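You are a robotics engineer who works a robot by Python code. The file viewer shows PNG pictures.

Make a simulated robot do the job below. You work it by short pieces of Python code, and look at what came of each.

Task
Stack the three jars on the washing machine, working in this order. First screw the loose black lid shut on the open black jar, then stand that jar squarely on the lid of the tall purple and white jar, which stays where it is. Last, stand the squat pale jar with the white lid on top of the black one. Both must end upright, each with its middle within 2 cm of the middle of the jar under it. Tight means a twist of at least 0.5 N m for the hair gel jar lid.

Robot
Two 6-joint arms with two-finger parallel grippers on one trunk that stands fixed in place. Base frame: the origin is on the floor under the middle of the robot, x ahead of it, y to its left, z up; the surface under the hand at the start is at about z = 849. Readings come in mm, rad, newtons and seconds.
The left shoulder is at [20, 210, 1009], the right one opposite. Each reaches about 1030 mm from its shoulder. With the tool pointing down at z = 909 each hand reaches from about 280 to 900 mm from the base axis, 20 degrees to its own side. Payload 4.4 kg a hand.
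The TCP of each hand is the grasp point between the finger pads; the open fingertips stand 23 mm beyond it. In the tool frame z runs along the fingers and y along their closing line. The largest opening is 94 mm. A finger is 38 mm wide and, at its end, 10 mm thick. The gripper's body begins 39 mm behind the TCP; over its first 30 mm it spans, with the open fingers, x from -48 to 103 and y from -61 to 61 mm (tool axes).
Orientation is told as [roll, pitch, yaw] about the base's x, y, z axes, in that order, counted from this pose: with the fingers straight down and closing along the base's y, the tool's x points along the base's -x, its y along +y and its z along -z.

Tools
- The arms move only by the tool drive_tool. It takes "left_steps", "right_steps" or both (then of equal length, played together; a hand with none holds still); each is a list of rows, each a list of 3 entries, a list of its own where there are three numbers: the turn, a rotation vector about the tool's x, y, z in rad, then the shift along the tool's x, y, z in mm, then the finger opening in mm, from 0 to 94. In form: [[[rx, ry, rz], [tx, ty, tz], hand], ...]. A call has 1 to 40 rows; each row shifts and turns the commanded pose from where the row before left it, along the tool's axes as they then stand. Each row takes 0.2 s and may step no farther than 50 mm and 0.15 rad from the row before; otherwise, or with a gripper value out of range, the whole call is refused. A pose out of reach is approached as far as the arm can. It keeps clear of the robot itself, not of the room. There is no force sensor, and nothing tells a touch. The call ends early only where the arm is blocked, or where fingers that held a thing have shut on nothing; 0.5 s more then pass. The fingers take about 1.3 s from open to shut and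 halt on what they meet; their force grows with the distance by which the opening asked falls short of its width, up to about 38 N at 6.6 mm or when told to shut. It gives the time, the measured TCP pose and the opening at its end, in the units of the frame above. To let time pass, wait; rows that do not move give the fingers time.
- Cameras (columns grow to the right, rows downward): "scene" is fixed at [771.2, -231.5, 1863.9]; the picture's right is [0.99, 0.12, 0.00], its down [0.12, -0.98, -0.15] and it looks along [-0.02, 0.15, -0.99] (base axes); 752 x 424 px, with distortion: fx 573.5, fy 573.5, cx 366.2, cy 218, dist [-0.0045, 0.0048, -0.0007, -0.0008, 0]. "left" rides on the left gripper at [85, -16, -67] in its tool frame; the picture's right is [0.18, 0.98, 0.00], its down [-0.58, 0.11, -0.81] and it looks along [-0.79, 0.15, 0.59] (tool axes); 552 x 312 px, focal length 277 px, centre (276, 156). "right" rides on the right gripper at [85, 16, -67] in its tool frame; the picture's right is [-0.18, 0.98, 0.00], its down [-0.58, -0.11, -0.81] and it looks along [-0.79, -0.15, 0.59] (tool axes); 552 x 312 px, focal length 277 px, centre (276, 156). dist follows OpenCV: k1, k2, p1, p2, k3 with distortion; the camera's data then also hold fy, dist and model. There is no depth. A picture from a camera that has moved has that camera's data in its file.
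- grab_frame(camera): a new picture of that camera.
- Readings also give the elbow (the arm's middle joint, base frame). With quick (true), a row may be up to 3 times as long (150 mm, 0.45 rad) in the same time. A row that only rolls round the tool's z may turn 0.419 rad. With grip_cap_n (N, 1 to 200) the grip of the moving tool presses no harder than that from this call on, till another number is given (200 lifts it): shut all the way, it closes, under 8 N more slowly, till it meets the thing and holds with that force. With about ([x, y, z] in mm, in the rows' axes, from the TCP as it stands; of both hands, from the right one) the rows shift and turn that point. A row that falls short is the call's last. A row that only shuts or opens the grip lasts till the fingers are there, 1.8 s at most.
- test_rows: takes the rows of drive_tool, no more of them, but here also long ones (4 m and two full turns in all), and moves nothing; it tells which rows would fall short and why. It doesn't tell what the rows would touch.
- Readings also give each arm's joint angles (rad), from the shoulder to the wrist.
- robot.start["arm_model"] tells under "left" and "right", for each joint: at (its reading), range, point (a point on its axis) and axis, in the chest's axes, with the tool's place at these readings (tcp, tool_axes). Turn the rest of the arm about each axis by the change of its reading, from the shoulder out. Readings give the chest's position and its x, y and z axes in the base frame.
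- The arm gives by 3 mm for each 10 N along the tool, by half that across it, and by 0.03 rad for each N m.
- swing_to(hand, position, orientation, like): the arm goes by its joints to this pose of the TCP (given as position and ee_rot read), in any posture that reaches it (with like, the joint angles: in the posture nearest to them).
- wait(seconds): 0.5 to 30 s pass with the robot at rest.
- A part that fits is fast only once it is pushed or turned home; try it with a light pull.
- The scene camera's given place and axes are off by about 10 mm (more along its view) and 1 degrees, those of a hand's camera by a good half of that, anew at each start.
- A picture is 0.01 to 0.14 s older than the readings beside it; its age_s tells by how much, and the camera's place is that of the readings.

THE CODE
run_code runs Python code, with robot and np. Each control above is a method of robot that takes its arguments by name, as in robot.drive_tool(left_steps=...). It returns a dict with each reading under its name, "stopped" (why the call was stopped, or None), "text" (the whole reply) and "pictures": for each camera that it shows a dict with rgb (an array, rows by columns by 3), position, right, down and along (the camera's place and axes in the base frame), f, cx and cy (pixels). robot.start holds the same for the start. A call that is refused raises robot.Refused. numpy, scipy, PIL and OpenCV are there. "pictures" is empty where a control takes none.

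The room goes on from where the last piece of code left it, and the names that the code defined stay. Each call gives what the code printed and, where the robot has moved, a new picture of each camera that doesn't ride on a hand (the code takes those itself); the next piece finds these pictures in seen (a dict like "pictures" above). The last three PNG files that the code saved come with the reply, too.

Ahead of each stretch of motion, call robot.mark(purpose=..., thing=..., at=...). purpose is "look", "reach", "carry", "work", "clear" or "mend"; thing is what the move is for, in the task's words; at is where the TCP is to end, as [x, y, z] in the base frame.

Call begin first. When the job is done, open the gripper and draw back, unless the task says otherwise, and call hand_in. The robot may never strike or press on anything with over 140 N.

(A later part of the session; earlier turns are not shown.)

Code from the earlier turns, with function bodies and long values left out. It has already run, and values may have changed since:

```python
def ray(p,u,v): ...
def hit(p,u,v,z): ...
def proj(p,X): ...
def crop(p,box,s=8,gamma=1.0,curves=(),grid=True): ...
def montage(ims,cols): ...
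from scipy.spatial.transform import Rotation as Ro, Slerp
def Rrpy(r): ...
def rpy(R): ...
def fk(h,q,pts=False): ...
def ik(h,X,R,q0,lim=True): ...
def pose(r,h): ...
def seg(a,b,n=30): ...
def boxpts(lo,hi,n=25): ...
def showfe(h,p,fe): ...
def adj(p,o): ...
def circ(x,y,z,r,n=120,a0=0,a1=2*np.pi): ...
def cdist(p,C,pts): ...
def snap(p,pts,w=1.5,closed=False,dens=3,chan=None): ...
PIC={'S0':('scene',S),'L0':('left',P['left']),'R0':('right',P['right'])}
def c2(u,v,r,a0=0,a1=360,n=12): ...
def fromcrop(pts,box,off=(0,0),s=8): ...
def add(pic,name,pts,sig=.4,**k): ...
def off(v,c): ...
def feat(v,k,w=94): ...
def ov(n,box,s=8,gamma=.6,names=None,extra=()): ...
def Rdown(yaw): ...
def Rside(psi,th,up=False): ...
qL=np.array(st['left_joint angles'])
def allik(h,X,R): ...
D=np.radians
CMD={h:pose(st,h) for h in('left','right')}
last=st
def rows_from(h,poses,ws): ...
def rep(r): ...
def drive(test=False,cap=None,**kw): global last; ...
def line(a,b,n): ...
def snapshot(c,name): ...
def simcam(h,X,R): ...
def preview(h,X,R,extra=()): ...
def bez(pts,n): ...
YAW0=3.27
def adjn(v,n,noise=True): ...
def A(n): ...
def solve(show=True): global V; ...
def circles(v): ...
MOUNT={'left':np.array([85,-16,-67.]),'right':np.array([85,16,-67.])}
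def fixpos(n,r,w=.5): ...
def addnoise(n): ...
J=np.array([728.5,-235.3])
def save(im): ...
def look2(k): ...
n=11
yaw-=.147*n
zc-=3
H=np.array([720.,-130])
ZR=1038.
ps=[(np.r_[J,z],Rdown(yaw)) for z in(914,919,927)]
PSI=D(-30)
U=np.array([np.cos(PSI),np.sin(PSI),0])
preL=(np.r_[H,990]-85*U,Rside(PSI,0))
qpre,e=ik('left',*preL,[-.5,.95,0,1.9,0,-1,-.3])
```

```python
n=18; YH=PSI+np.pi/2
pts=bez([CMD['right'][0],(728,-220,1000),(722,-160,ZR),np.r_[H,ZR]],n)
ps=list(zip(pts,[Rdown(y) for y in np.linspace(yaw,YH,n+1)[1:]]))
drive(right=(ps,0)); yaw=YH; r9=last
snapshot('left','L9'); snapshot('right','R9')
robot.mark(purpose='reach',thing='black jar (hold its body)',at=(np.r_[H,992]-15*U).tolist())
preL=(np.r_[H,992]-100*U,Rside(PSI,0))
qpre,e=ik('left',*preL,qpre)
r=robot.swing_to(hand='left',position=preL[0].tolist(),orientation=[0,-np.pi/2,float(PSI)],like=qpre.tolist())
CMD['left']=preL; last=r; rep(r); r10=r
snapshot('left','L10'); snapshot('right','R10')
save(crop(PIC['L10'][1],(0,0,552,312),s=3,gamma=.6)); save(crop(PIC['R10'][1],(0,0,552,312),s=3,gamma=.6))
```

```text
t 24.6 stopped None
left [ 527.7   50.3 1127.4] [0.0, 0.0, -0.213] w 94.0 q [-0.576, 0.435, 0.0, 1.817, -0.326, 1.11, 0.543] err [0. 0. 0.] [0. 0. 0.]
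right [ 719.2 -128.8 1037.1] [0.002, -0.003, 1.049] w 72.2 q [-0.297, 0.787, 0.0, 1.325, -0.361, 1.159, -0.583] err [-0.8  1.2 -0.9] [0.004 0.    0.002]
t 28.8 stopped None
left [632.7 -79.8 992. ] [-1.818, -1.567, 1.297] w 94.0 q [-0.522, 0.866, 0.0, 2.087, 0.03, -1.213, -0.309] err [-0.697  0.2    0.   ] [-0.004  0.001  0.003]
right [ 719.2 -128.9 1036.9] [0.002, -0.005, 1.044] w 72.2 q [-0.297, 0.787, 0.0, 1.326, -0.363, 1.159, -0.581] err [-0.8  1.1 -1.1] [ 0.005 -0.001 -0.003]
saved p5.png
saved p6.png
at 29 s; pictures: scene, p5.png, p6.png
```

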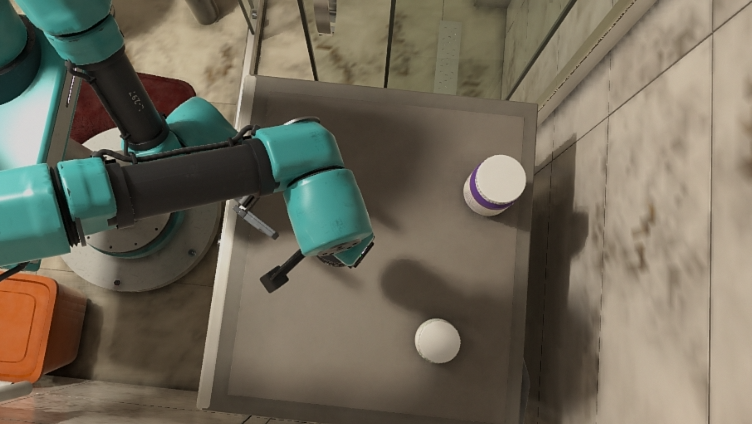

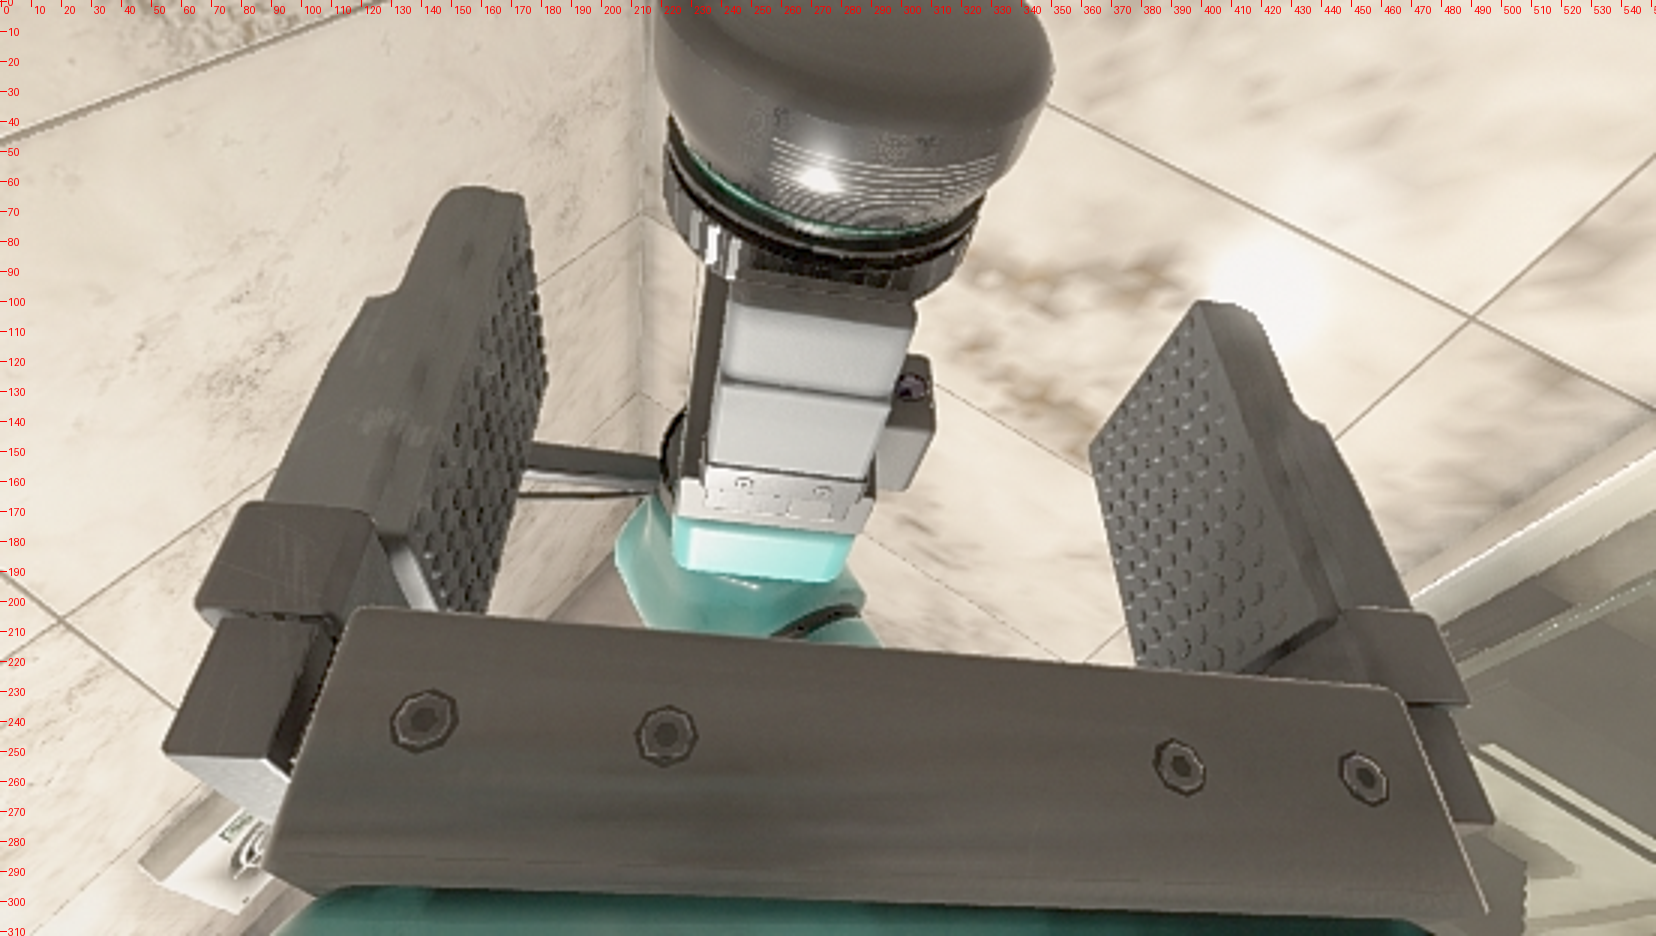

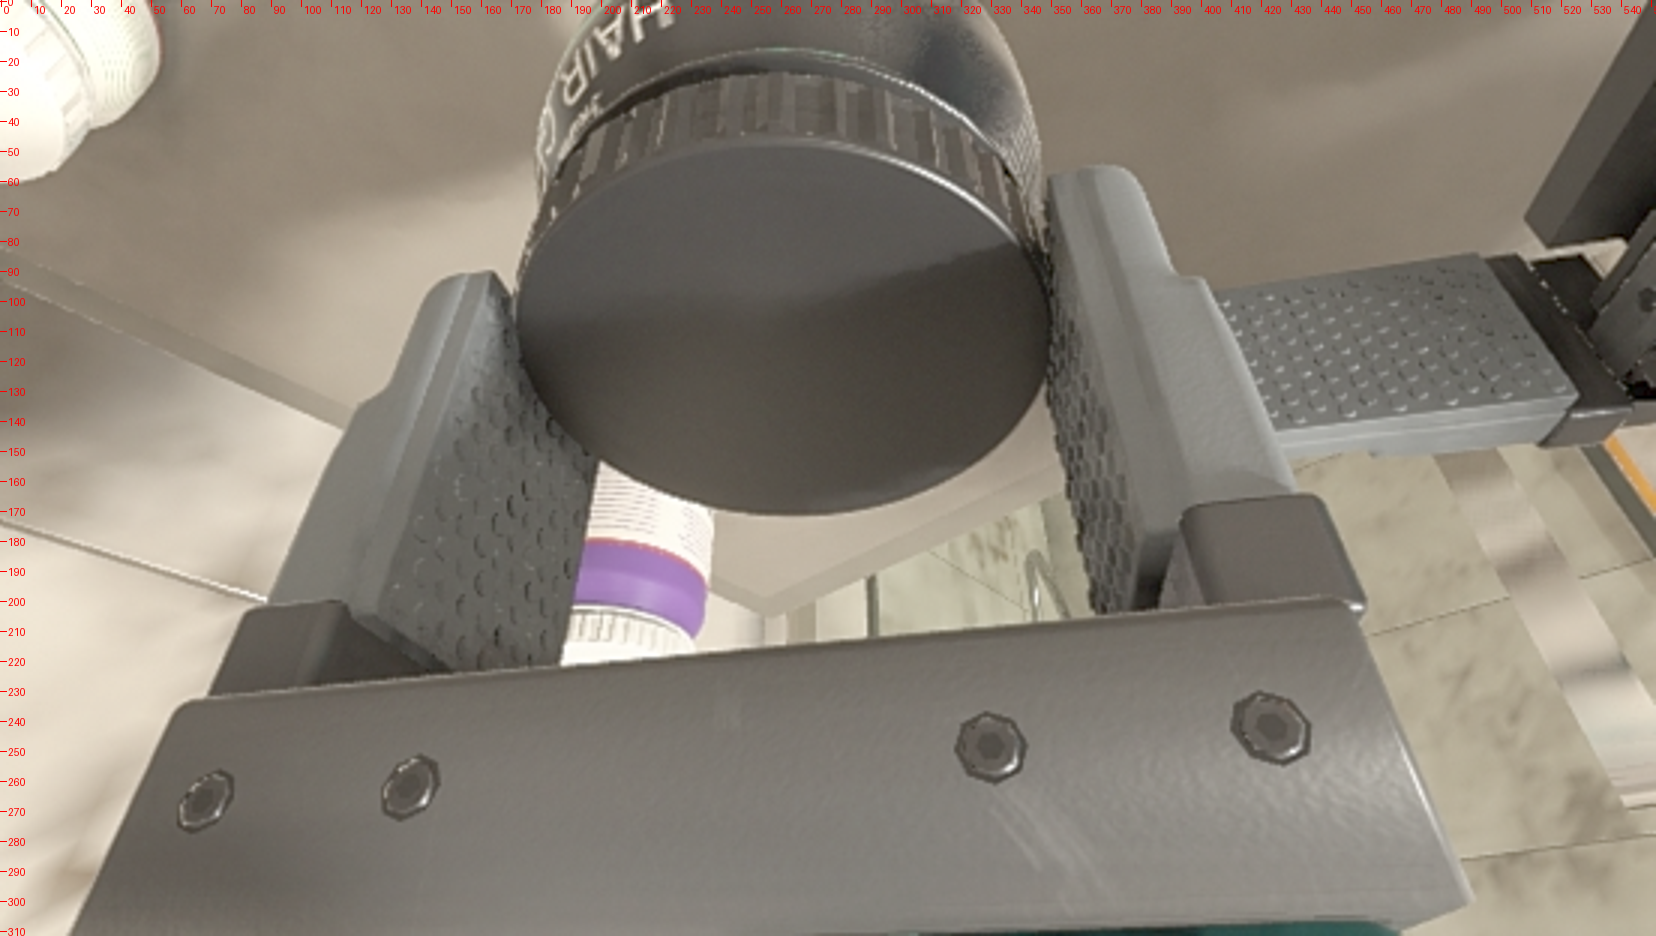

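```python
fixpos('L10',r10); fixpos('R10',r10)
def handcurves(r,h,col='red'):
    X,R=pose(r,h); w=r[h+'_width']/2
    return [(boxpts([-18.2,w,-28],[18.2,w+10,23],20)@R.T+X,col),(boxpts([-18.2,-w-10,-28],[18.2,-w,23],20)@R.T+X,col)]
def jarcurves(r):
    X,R=pose(r,'right'); return [(circ(0,0,z,rr,80)@R.T+X,c) for z,rr,c in((23.7,37,'yellow'),(32,35.8,'lime'),(62.6,36,'cyan'),(57,39.5,'magenta'))]
save(crop(A('L10'),(190,0,380,170),s=7,gamma=.6,curves=handcurves(r10,'right')+jarcurves(r10)))
save(ov('R10',(0,0,552,240),s=3,gamma=1,extra=handcurves(r10,'left')+jarcurves(r10)))
for h in('left','right'): print(fk(h,r10[h+'_joint angles'])[0])
```

```text
saved p7.png
saved p8.png
[633.981 -80.003 992.468]
[ 719.769 -130.343 1038.198]
at 29 s; pictures: p7.png, p8.png
```

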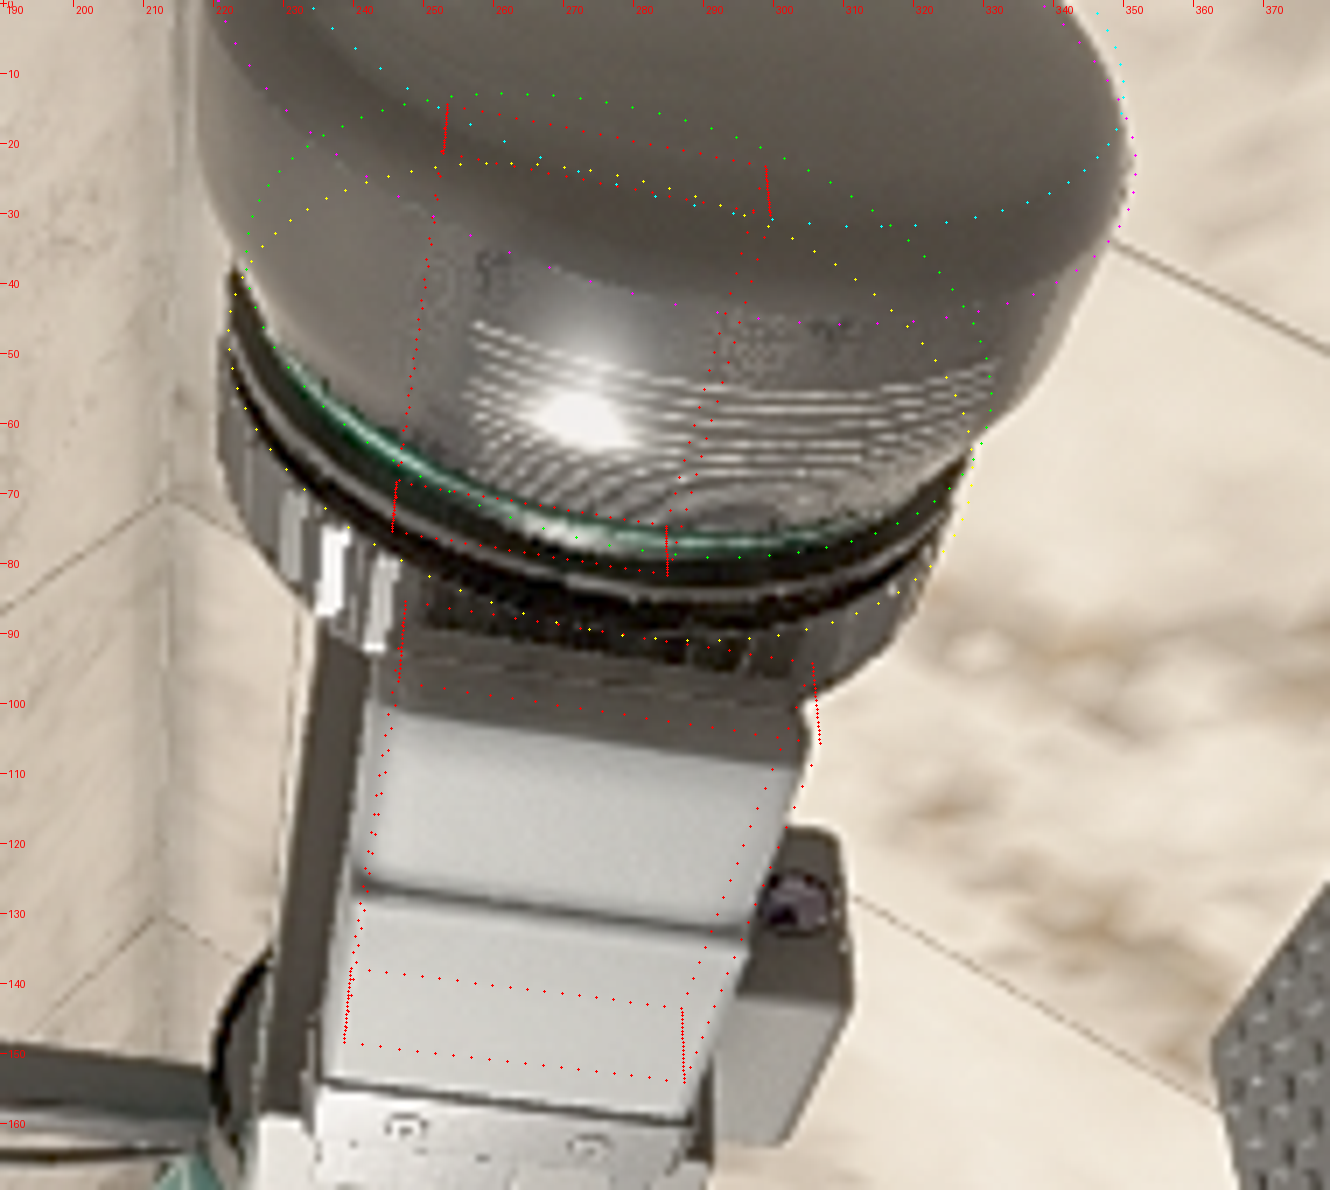

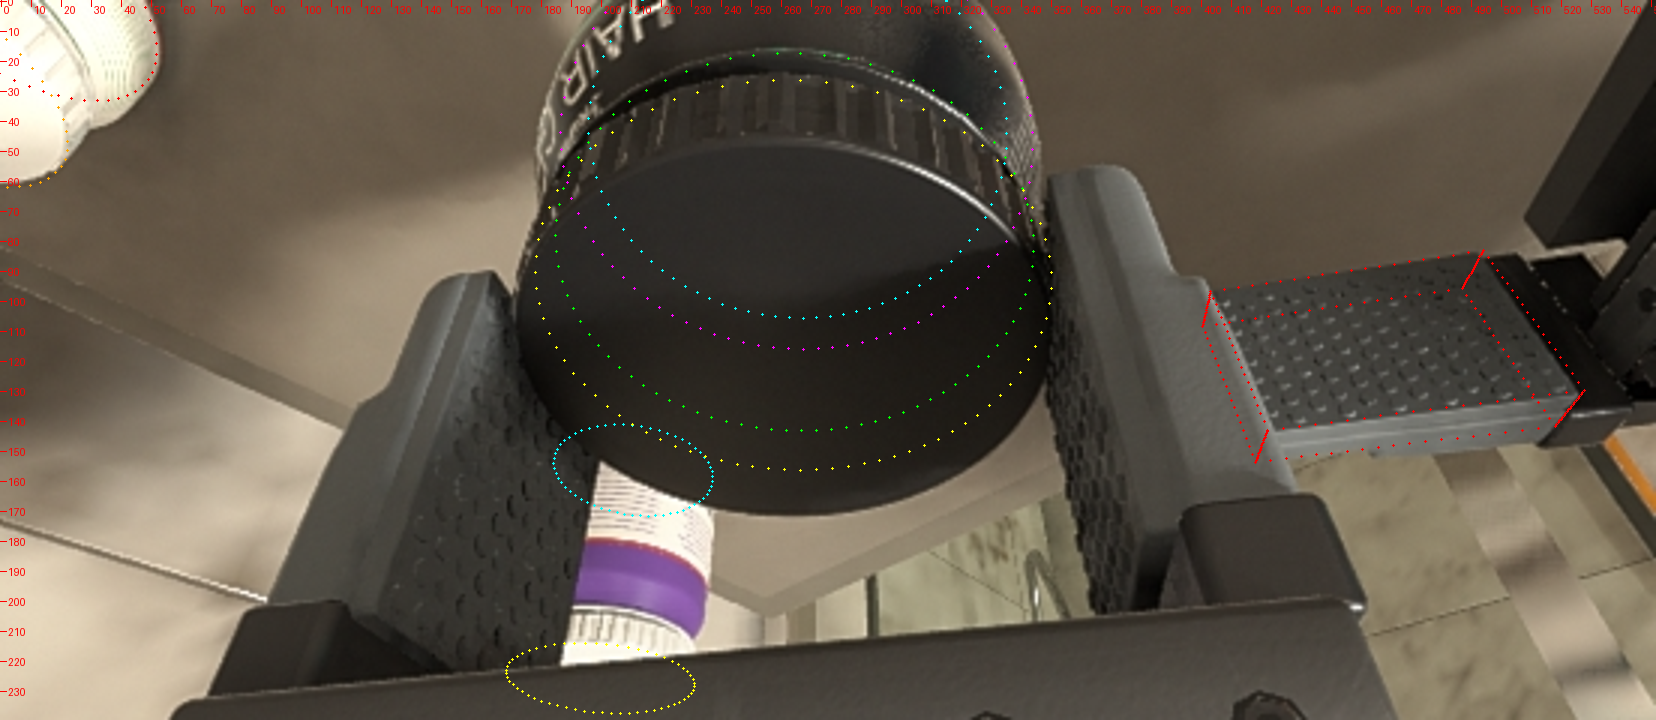

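```python
gL=(np.r_[719.5,-130.1,992.7]-15*U,Rside(PSI,0))
ps=[(preL[0]+(gL[0]-preL[0])*t,gL[1]) for t in(.2,.45,.68,.85,.95,1,1)]
drive(left=(ps,94)); r11=last
snapshot('left','L11'); snapshot('right','R11'); fixpos('L11',r11); fixpos('R11',r11)
save(crop(A('L11'),(0,0,552,312),s=3,gamma=.6,curves=jarcurves(r11))); save(crop(PIC['R11'][1],(0,0,552,312),s=3,gamma=.6))
for h in('left','right'): print(fk(h,r11[h+'_joint angles'])[0])
```

```text
t 30.5 stopped None
left [ 707.5 -122.7  991.5] [-1.868, -1.568, 1.346] w 94.0 q [-0.52, 0.962, 0.0, 1.822, 0.028, -1.044, -0.312] err [ 0.99 -0.1  -1.2 ] [-0.003  0.001  0.002]
right [ 719.2 -128.9 1036.9] [0.002, -0.005, 1.044] w 72.2 q [-0.297, 0.787, 0.0, 1.326, -0.361, 1.159, -0.581] err [-0.8  1.1 -1.1] [ 0.005 -0.001 -0.003]
saved p9.png
saved p10.png
[ 706.083 -123.129  992.565]
[ 719.573 -130.078 1038.069]
at 31 s; pictures: scene, p9.png, p10.png
```

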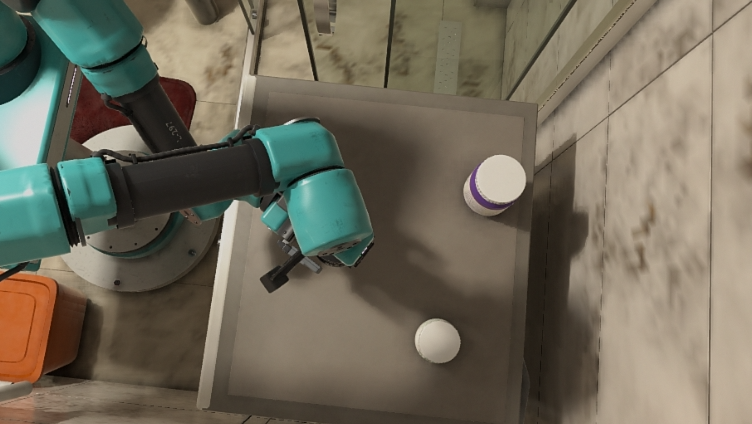

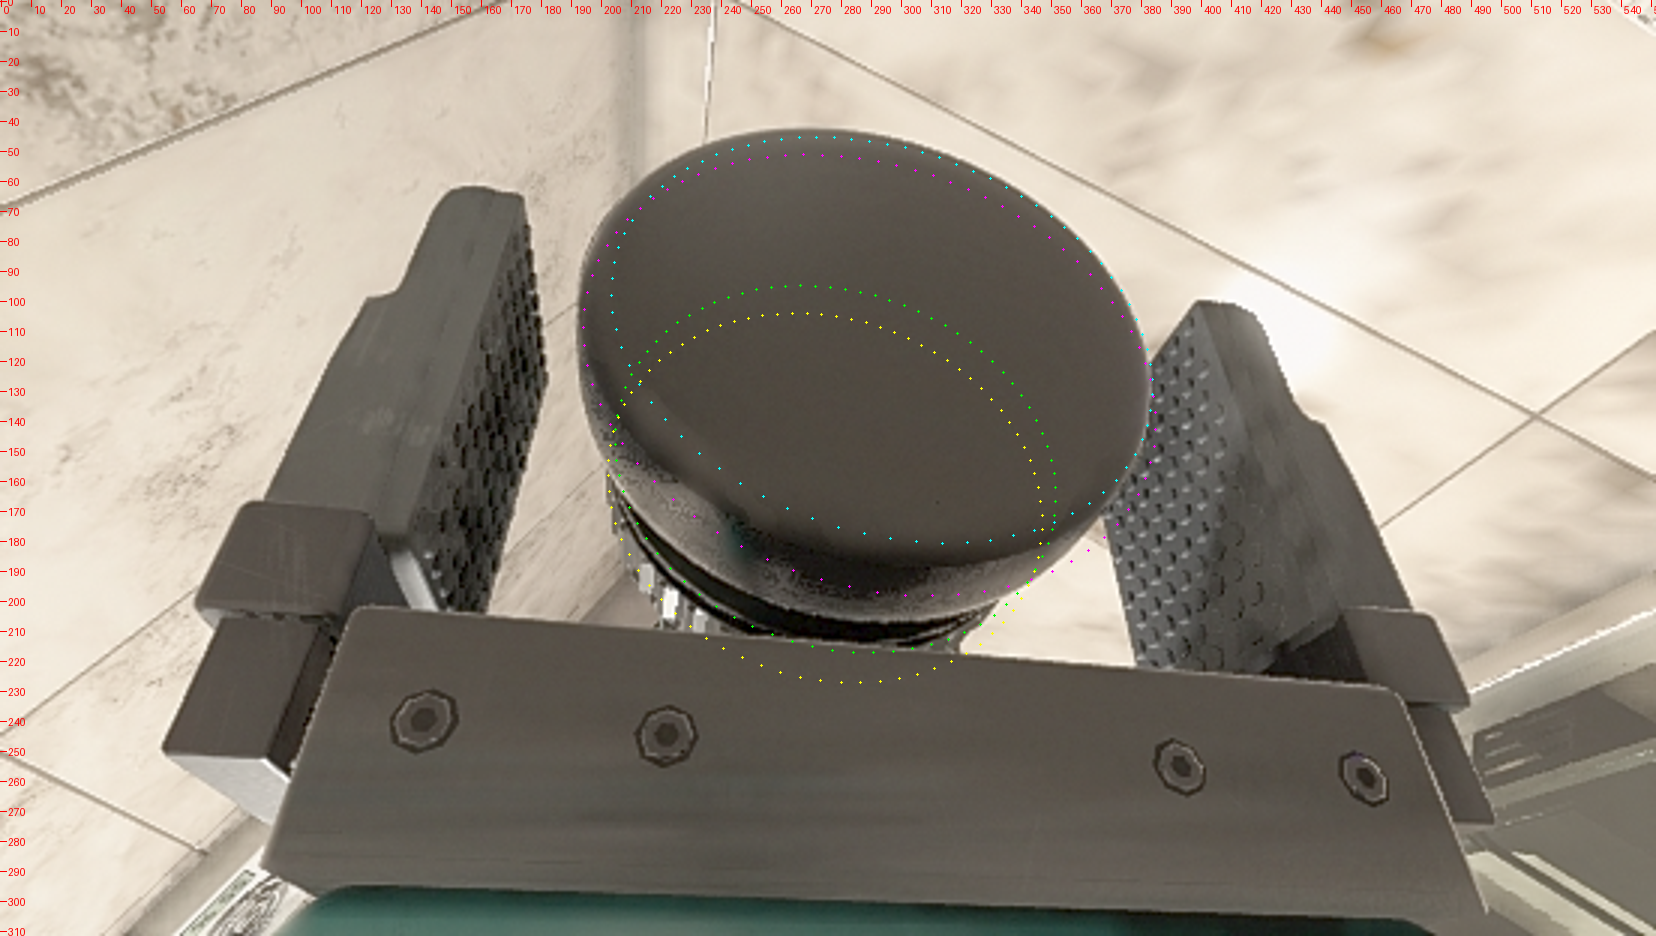

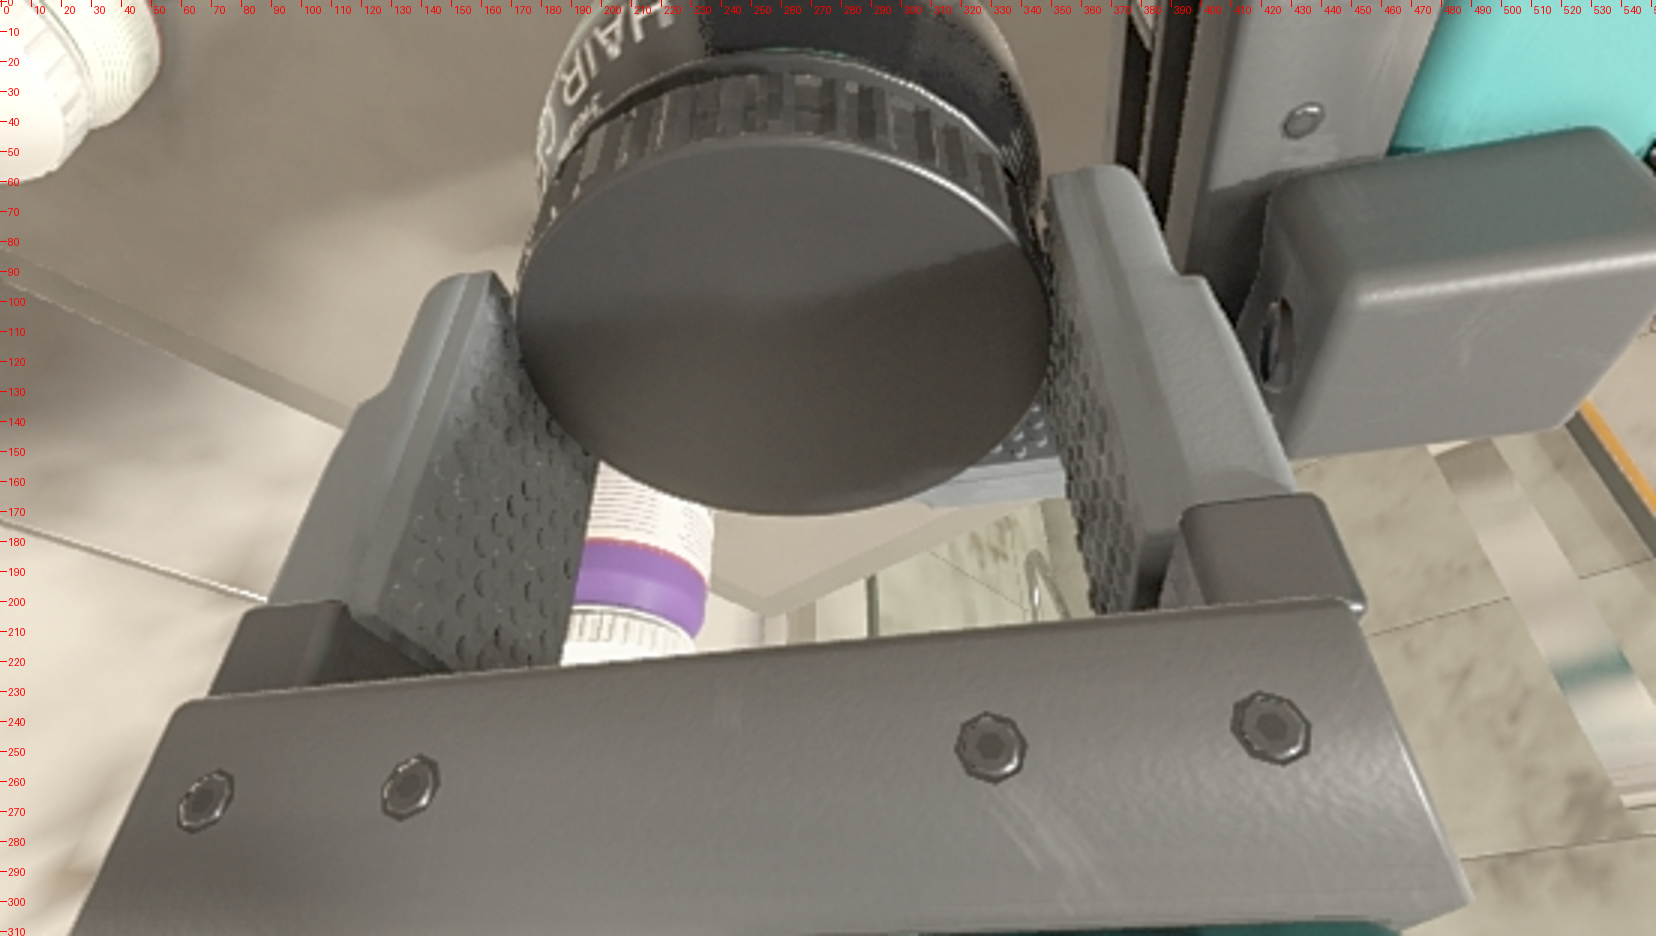

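```python
drive(left=([gL],0)); r12=last
def yerr(r,h): return Ro.from_matrix(pose(r,h)[1]@CMD[h][1].T).as_rotvec()[2]
eL0=yerr(last,'left')
snapshot('left','L12'); snapshot('right','R12')
robot.mark(purpose='work',thing='black lid on the black jar (tighten)',at=[720,-130,1037])
zc=ZR
def turn(a,n):
    global yaw,zc
    ps=[(np.r_[H,zc-4/(2*np.pi)*a*(i+1)/n],Rdown(yaw-a*(i+1)/n)) for i in range(n)]
    yaw-=a; zc-=4/(2*np.pi)*a
    drive(right=(ps,0)); print('== turned',YH-yaw,'right give',yerr(last,'right'),'left give',yerr(last,'left')-eL0)
if 74<last['left_width']<84:
    turn(.35,3)
    snapshot('left','L13'); snapshot('right','R13')
    save(montage([crop(PIC[k][1],(110,0,440,220),s=3,gamma=.6) for k in('R12','R13','L12','L13')],2))
```

```text
t 31.6 stopped None
left [ 707.7 -122.6  991.4] [-1.913, -1.569, 1.392] w 77.8 q [-0.52, 0.962, 0.0, 1.822, 0.028, -1.044, -0.314] err [ 1.19  0.   -1.3 ] [-0.002  0.     0.003]
right [ 719.1 -128.9 1036.9] [0.002, -0.003, 1.044] w 72.2 q [-0.297, 0.787, 0.0, 1.325, -0.363, 1.161, -0.581] err [-0.9  1.1 -1.1] [ 0.004  0.    -0.003]
t 32.6 stopped None
left [ 707.5 -122.7  991. ] [-1.685, -1.565, 1.138] w 77.8 q [-0.511, 0.96, 0.0, 1.829, -0.009, -1.038, -0.295] err [ 0.99 -0.1  -1.7 ] [-0.005  0.002 -0.023]
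right [ 718.4 -130.5 1037.4] [0.0, 0.001, 0.727] w 72.2 q [-0.297, 0.787, 0.0, 1.326, -0.363, 1.161, -0.262] err [-1.6   -0.5   -0.377] [-0.001  0.001  0.03 ]
== turned 0.35 right give 0.029802446319790905 left give -0.025999933781591957
saved p11.png
at 33 s; pictures: scene, p11.png
```

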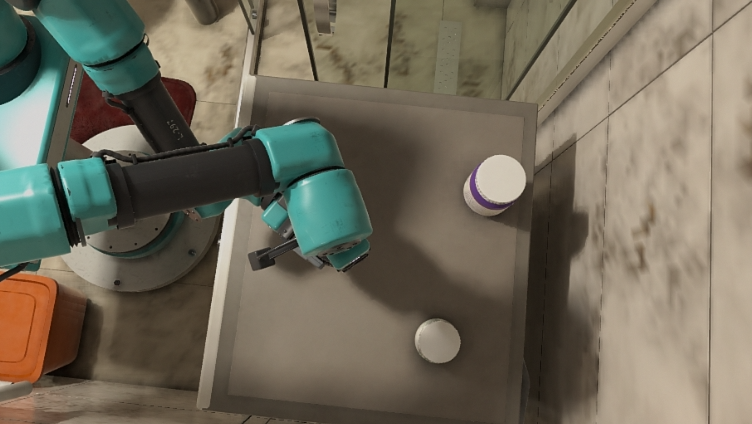

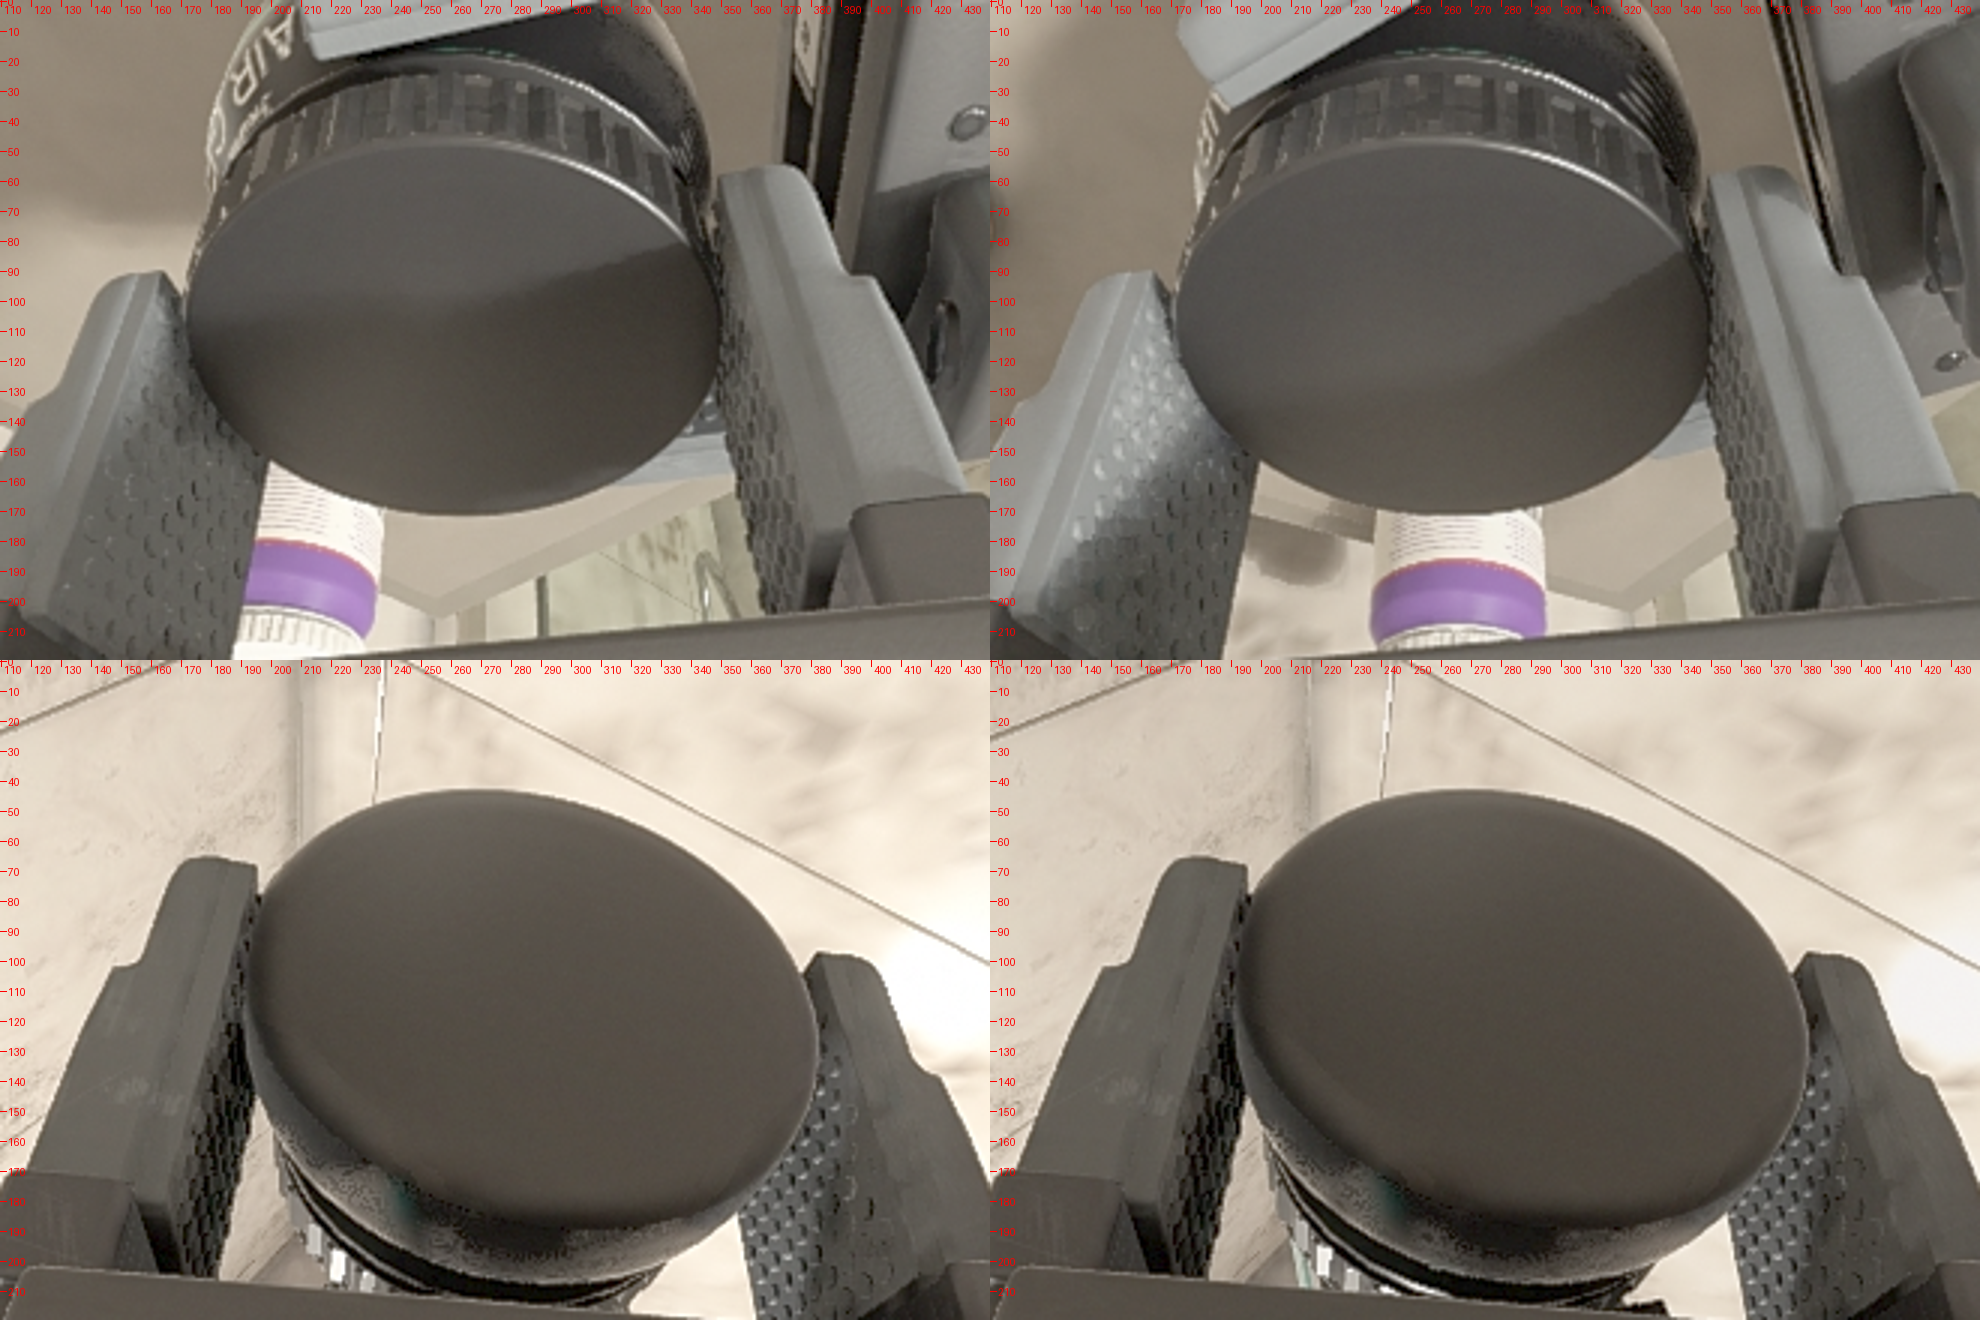

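```python
r13=last; fixpos('R13',r13); fixpos('L13',r13); fixpos('R12',r12)
XL,RL=pose(r11,'left'); XL=np.array([706.6,-122.8,992.2])
for nm,uv,hh in(('box top front',(450,99),48),('box base front',(424,62),27),('rail front top',(404,5),25),('rail front top',(399,70),25),('box top rear',(551,85),48)):
    print(nm,RL.T@(hit(A('R11'),*uv,XL[2]+hh)-XL))
XL,RL=pose(r13,'left'); XR,RR=pose(r13,'right')
for c in([19,46.5,23],[19,50,6],[-19,46.5,23],[19,-46.5,23],[-19,-46.5,23]): print(c,RL.T@(RR@np.array(c)+XR-XL))
rail=[(boxpts([-25.2,-47,-60],[25.2,47,-39],60)@RL.T+XL,'yellow')]
save(montage([crop(A('R13'),(330,0,500,190),s=6,gamma=.6,curves=rail+handcurves(r13,'right')),crop(A('R13'),(330,0,500,190),s=6,gamma=.6)],2))
save(montage([crop(PIC[k][1],(180,120,400,235),s=7,gamma=.55) for k in('L12','L13')],1))
save(montage([crop(PIC[k][1],(160,0,380,110),s=7,gamma=.55) for k in('R12','R13')],1))
```

```text
box top front [-47.997 -15.906 -48.067]
box base front [-27.001 -14.132 -47.475]
rail front top [-24.937 -35.139 -37.87 ]
rail front top [-25.004 -10.702 -40.085]
box top rear [-48.02  -15.671 -75.237]
[19, 46.5, 23] [-23.411  -5.719 -36.648]
[19, 50, 6] [-40.419  -4.777 -39.979]
[-19, 46.5, 23] [-23.575  30.619 -25.535]
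[19, -46.5, 23] [-23.195 -32.917  52.285]
[-19, -46.5, 23] [-23.359   3.421  63.399]
saved p12.png
saved p13.png
saved p14.png
at 33 s; pictures: p13.png, p14.png
```

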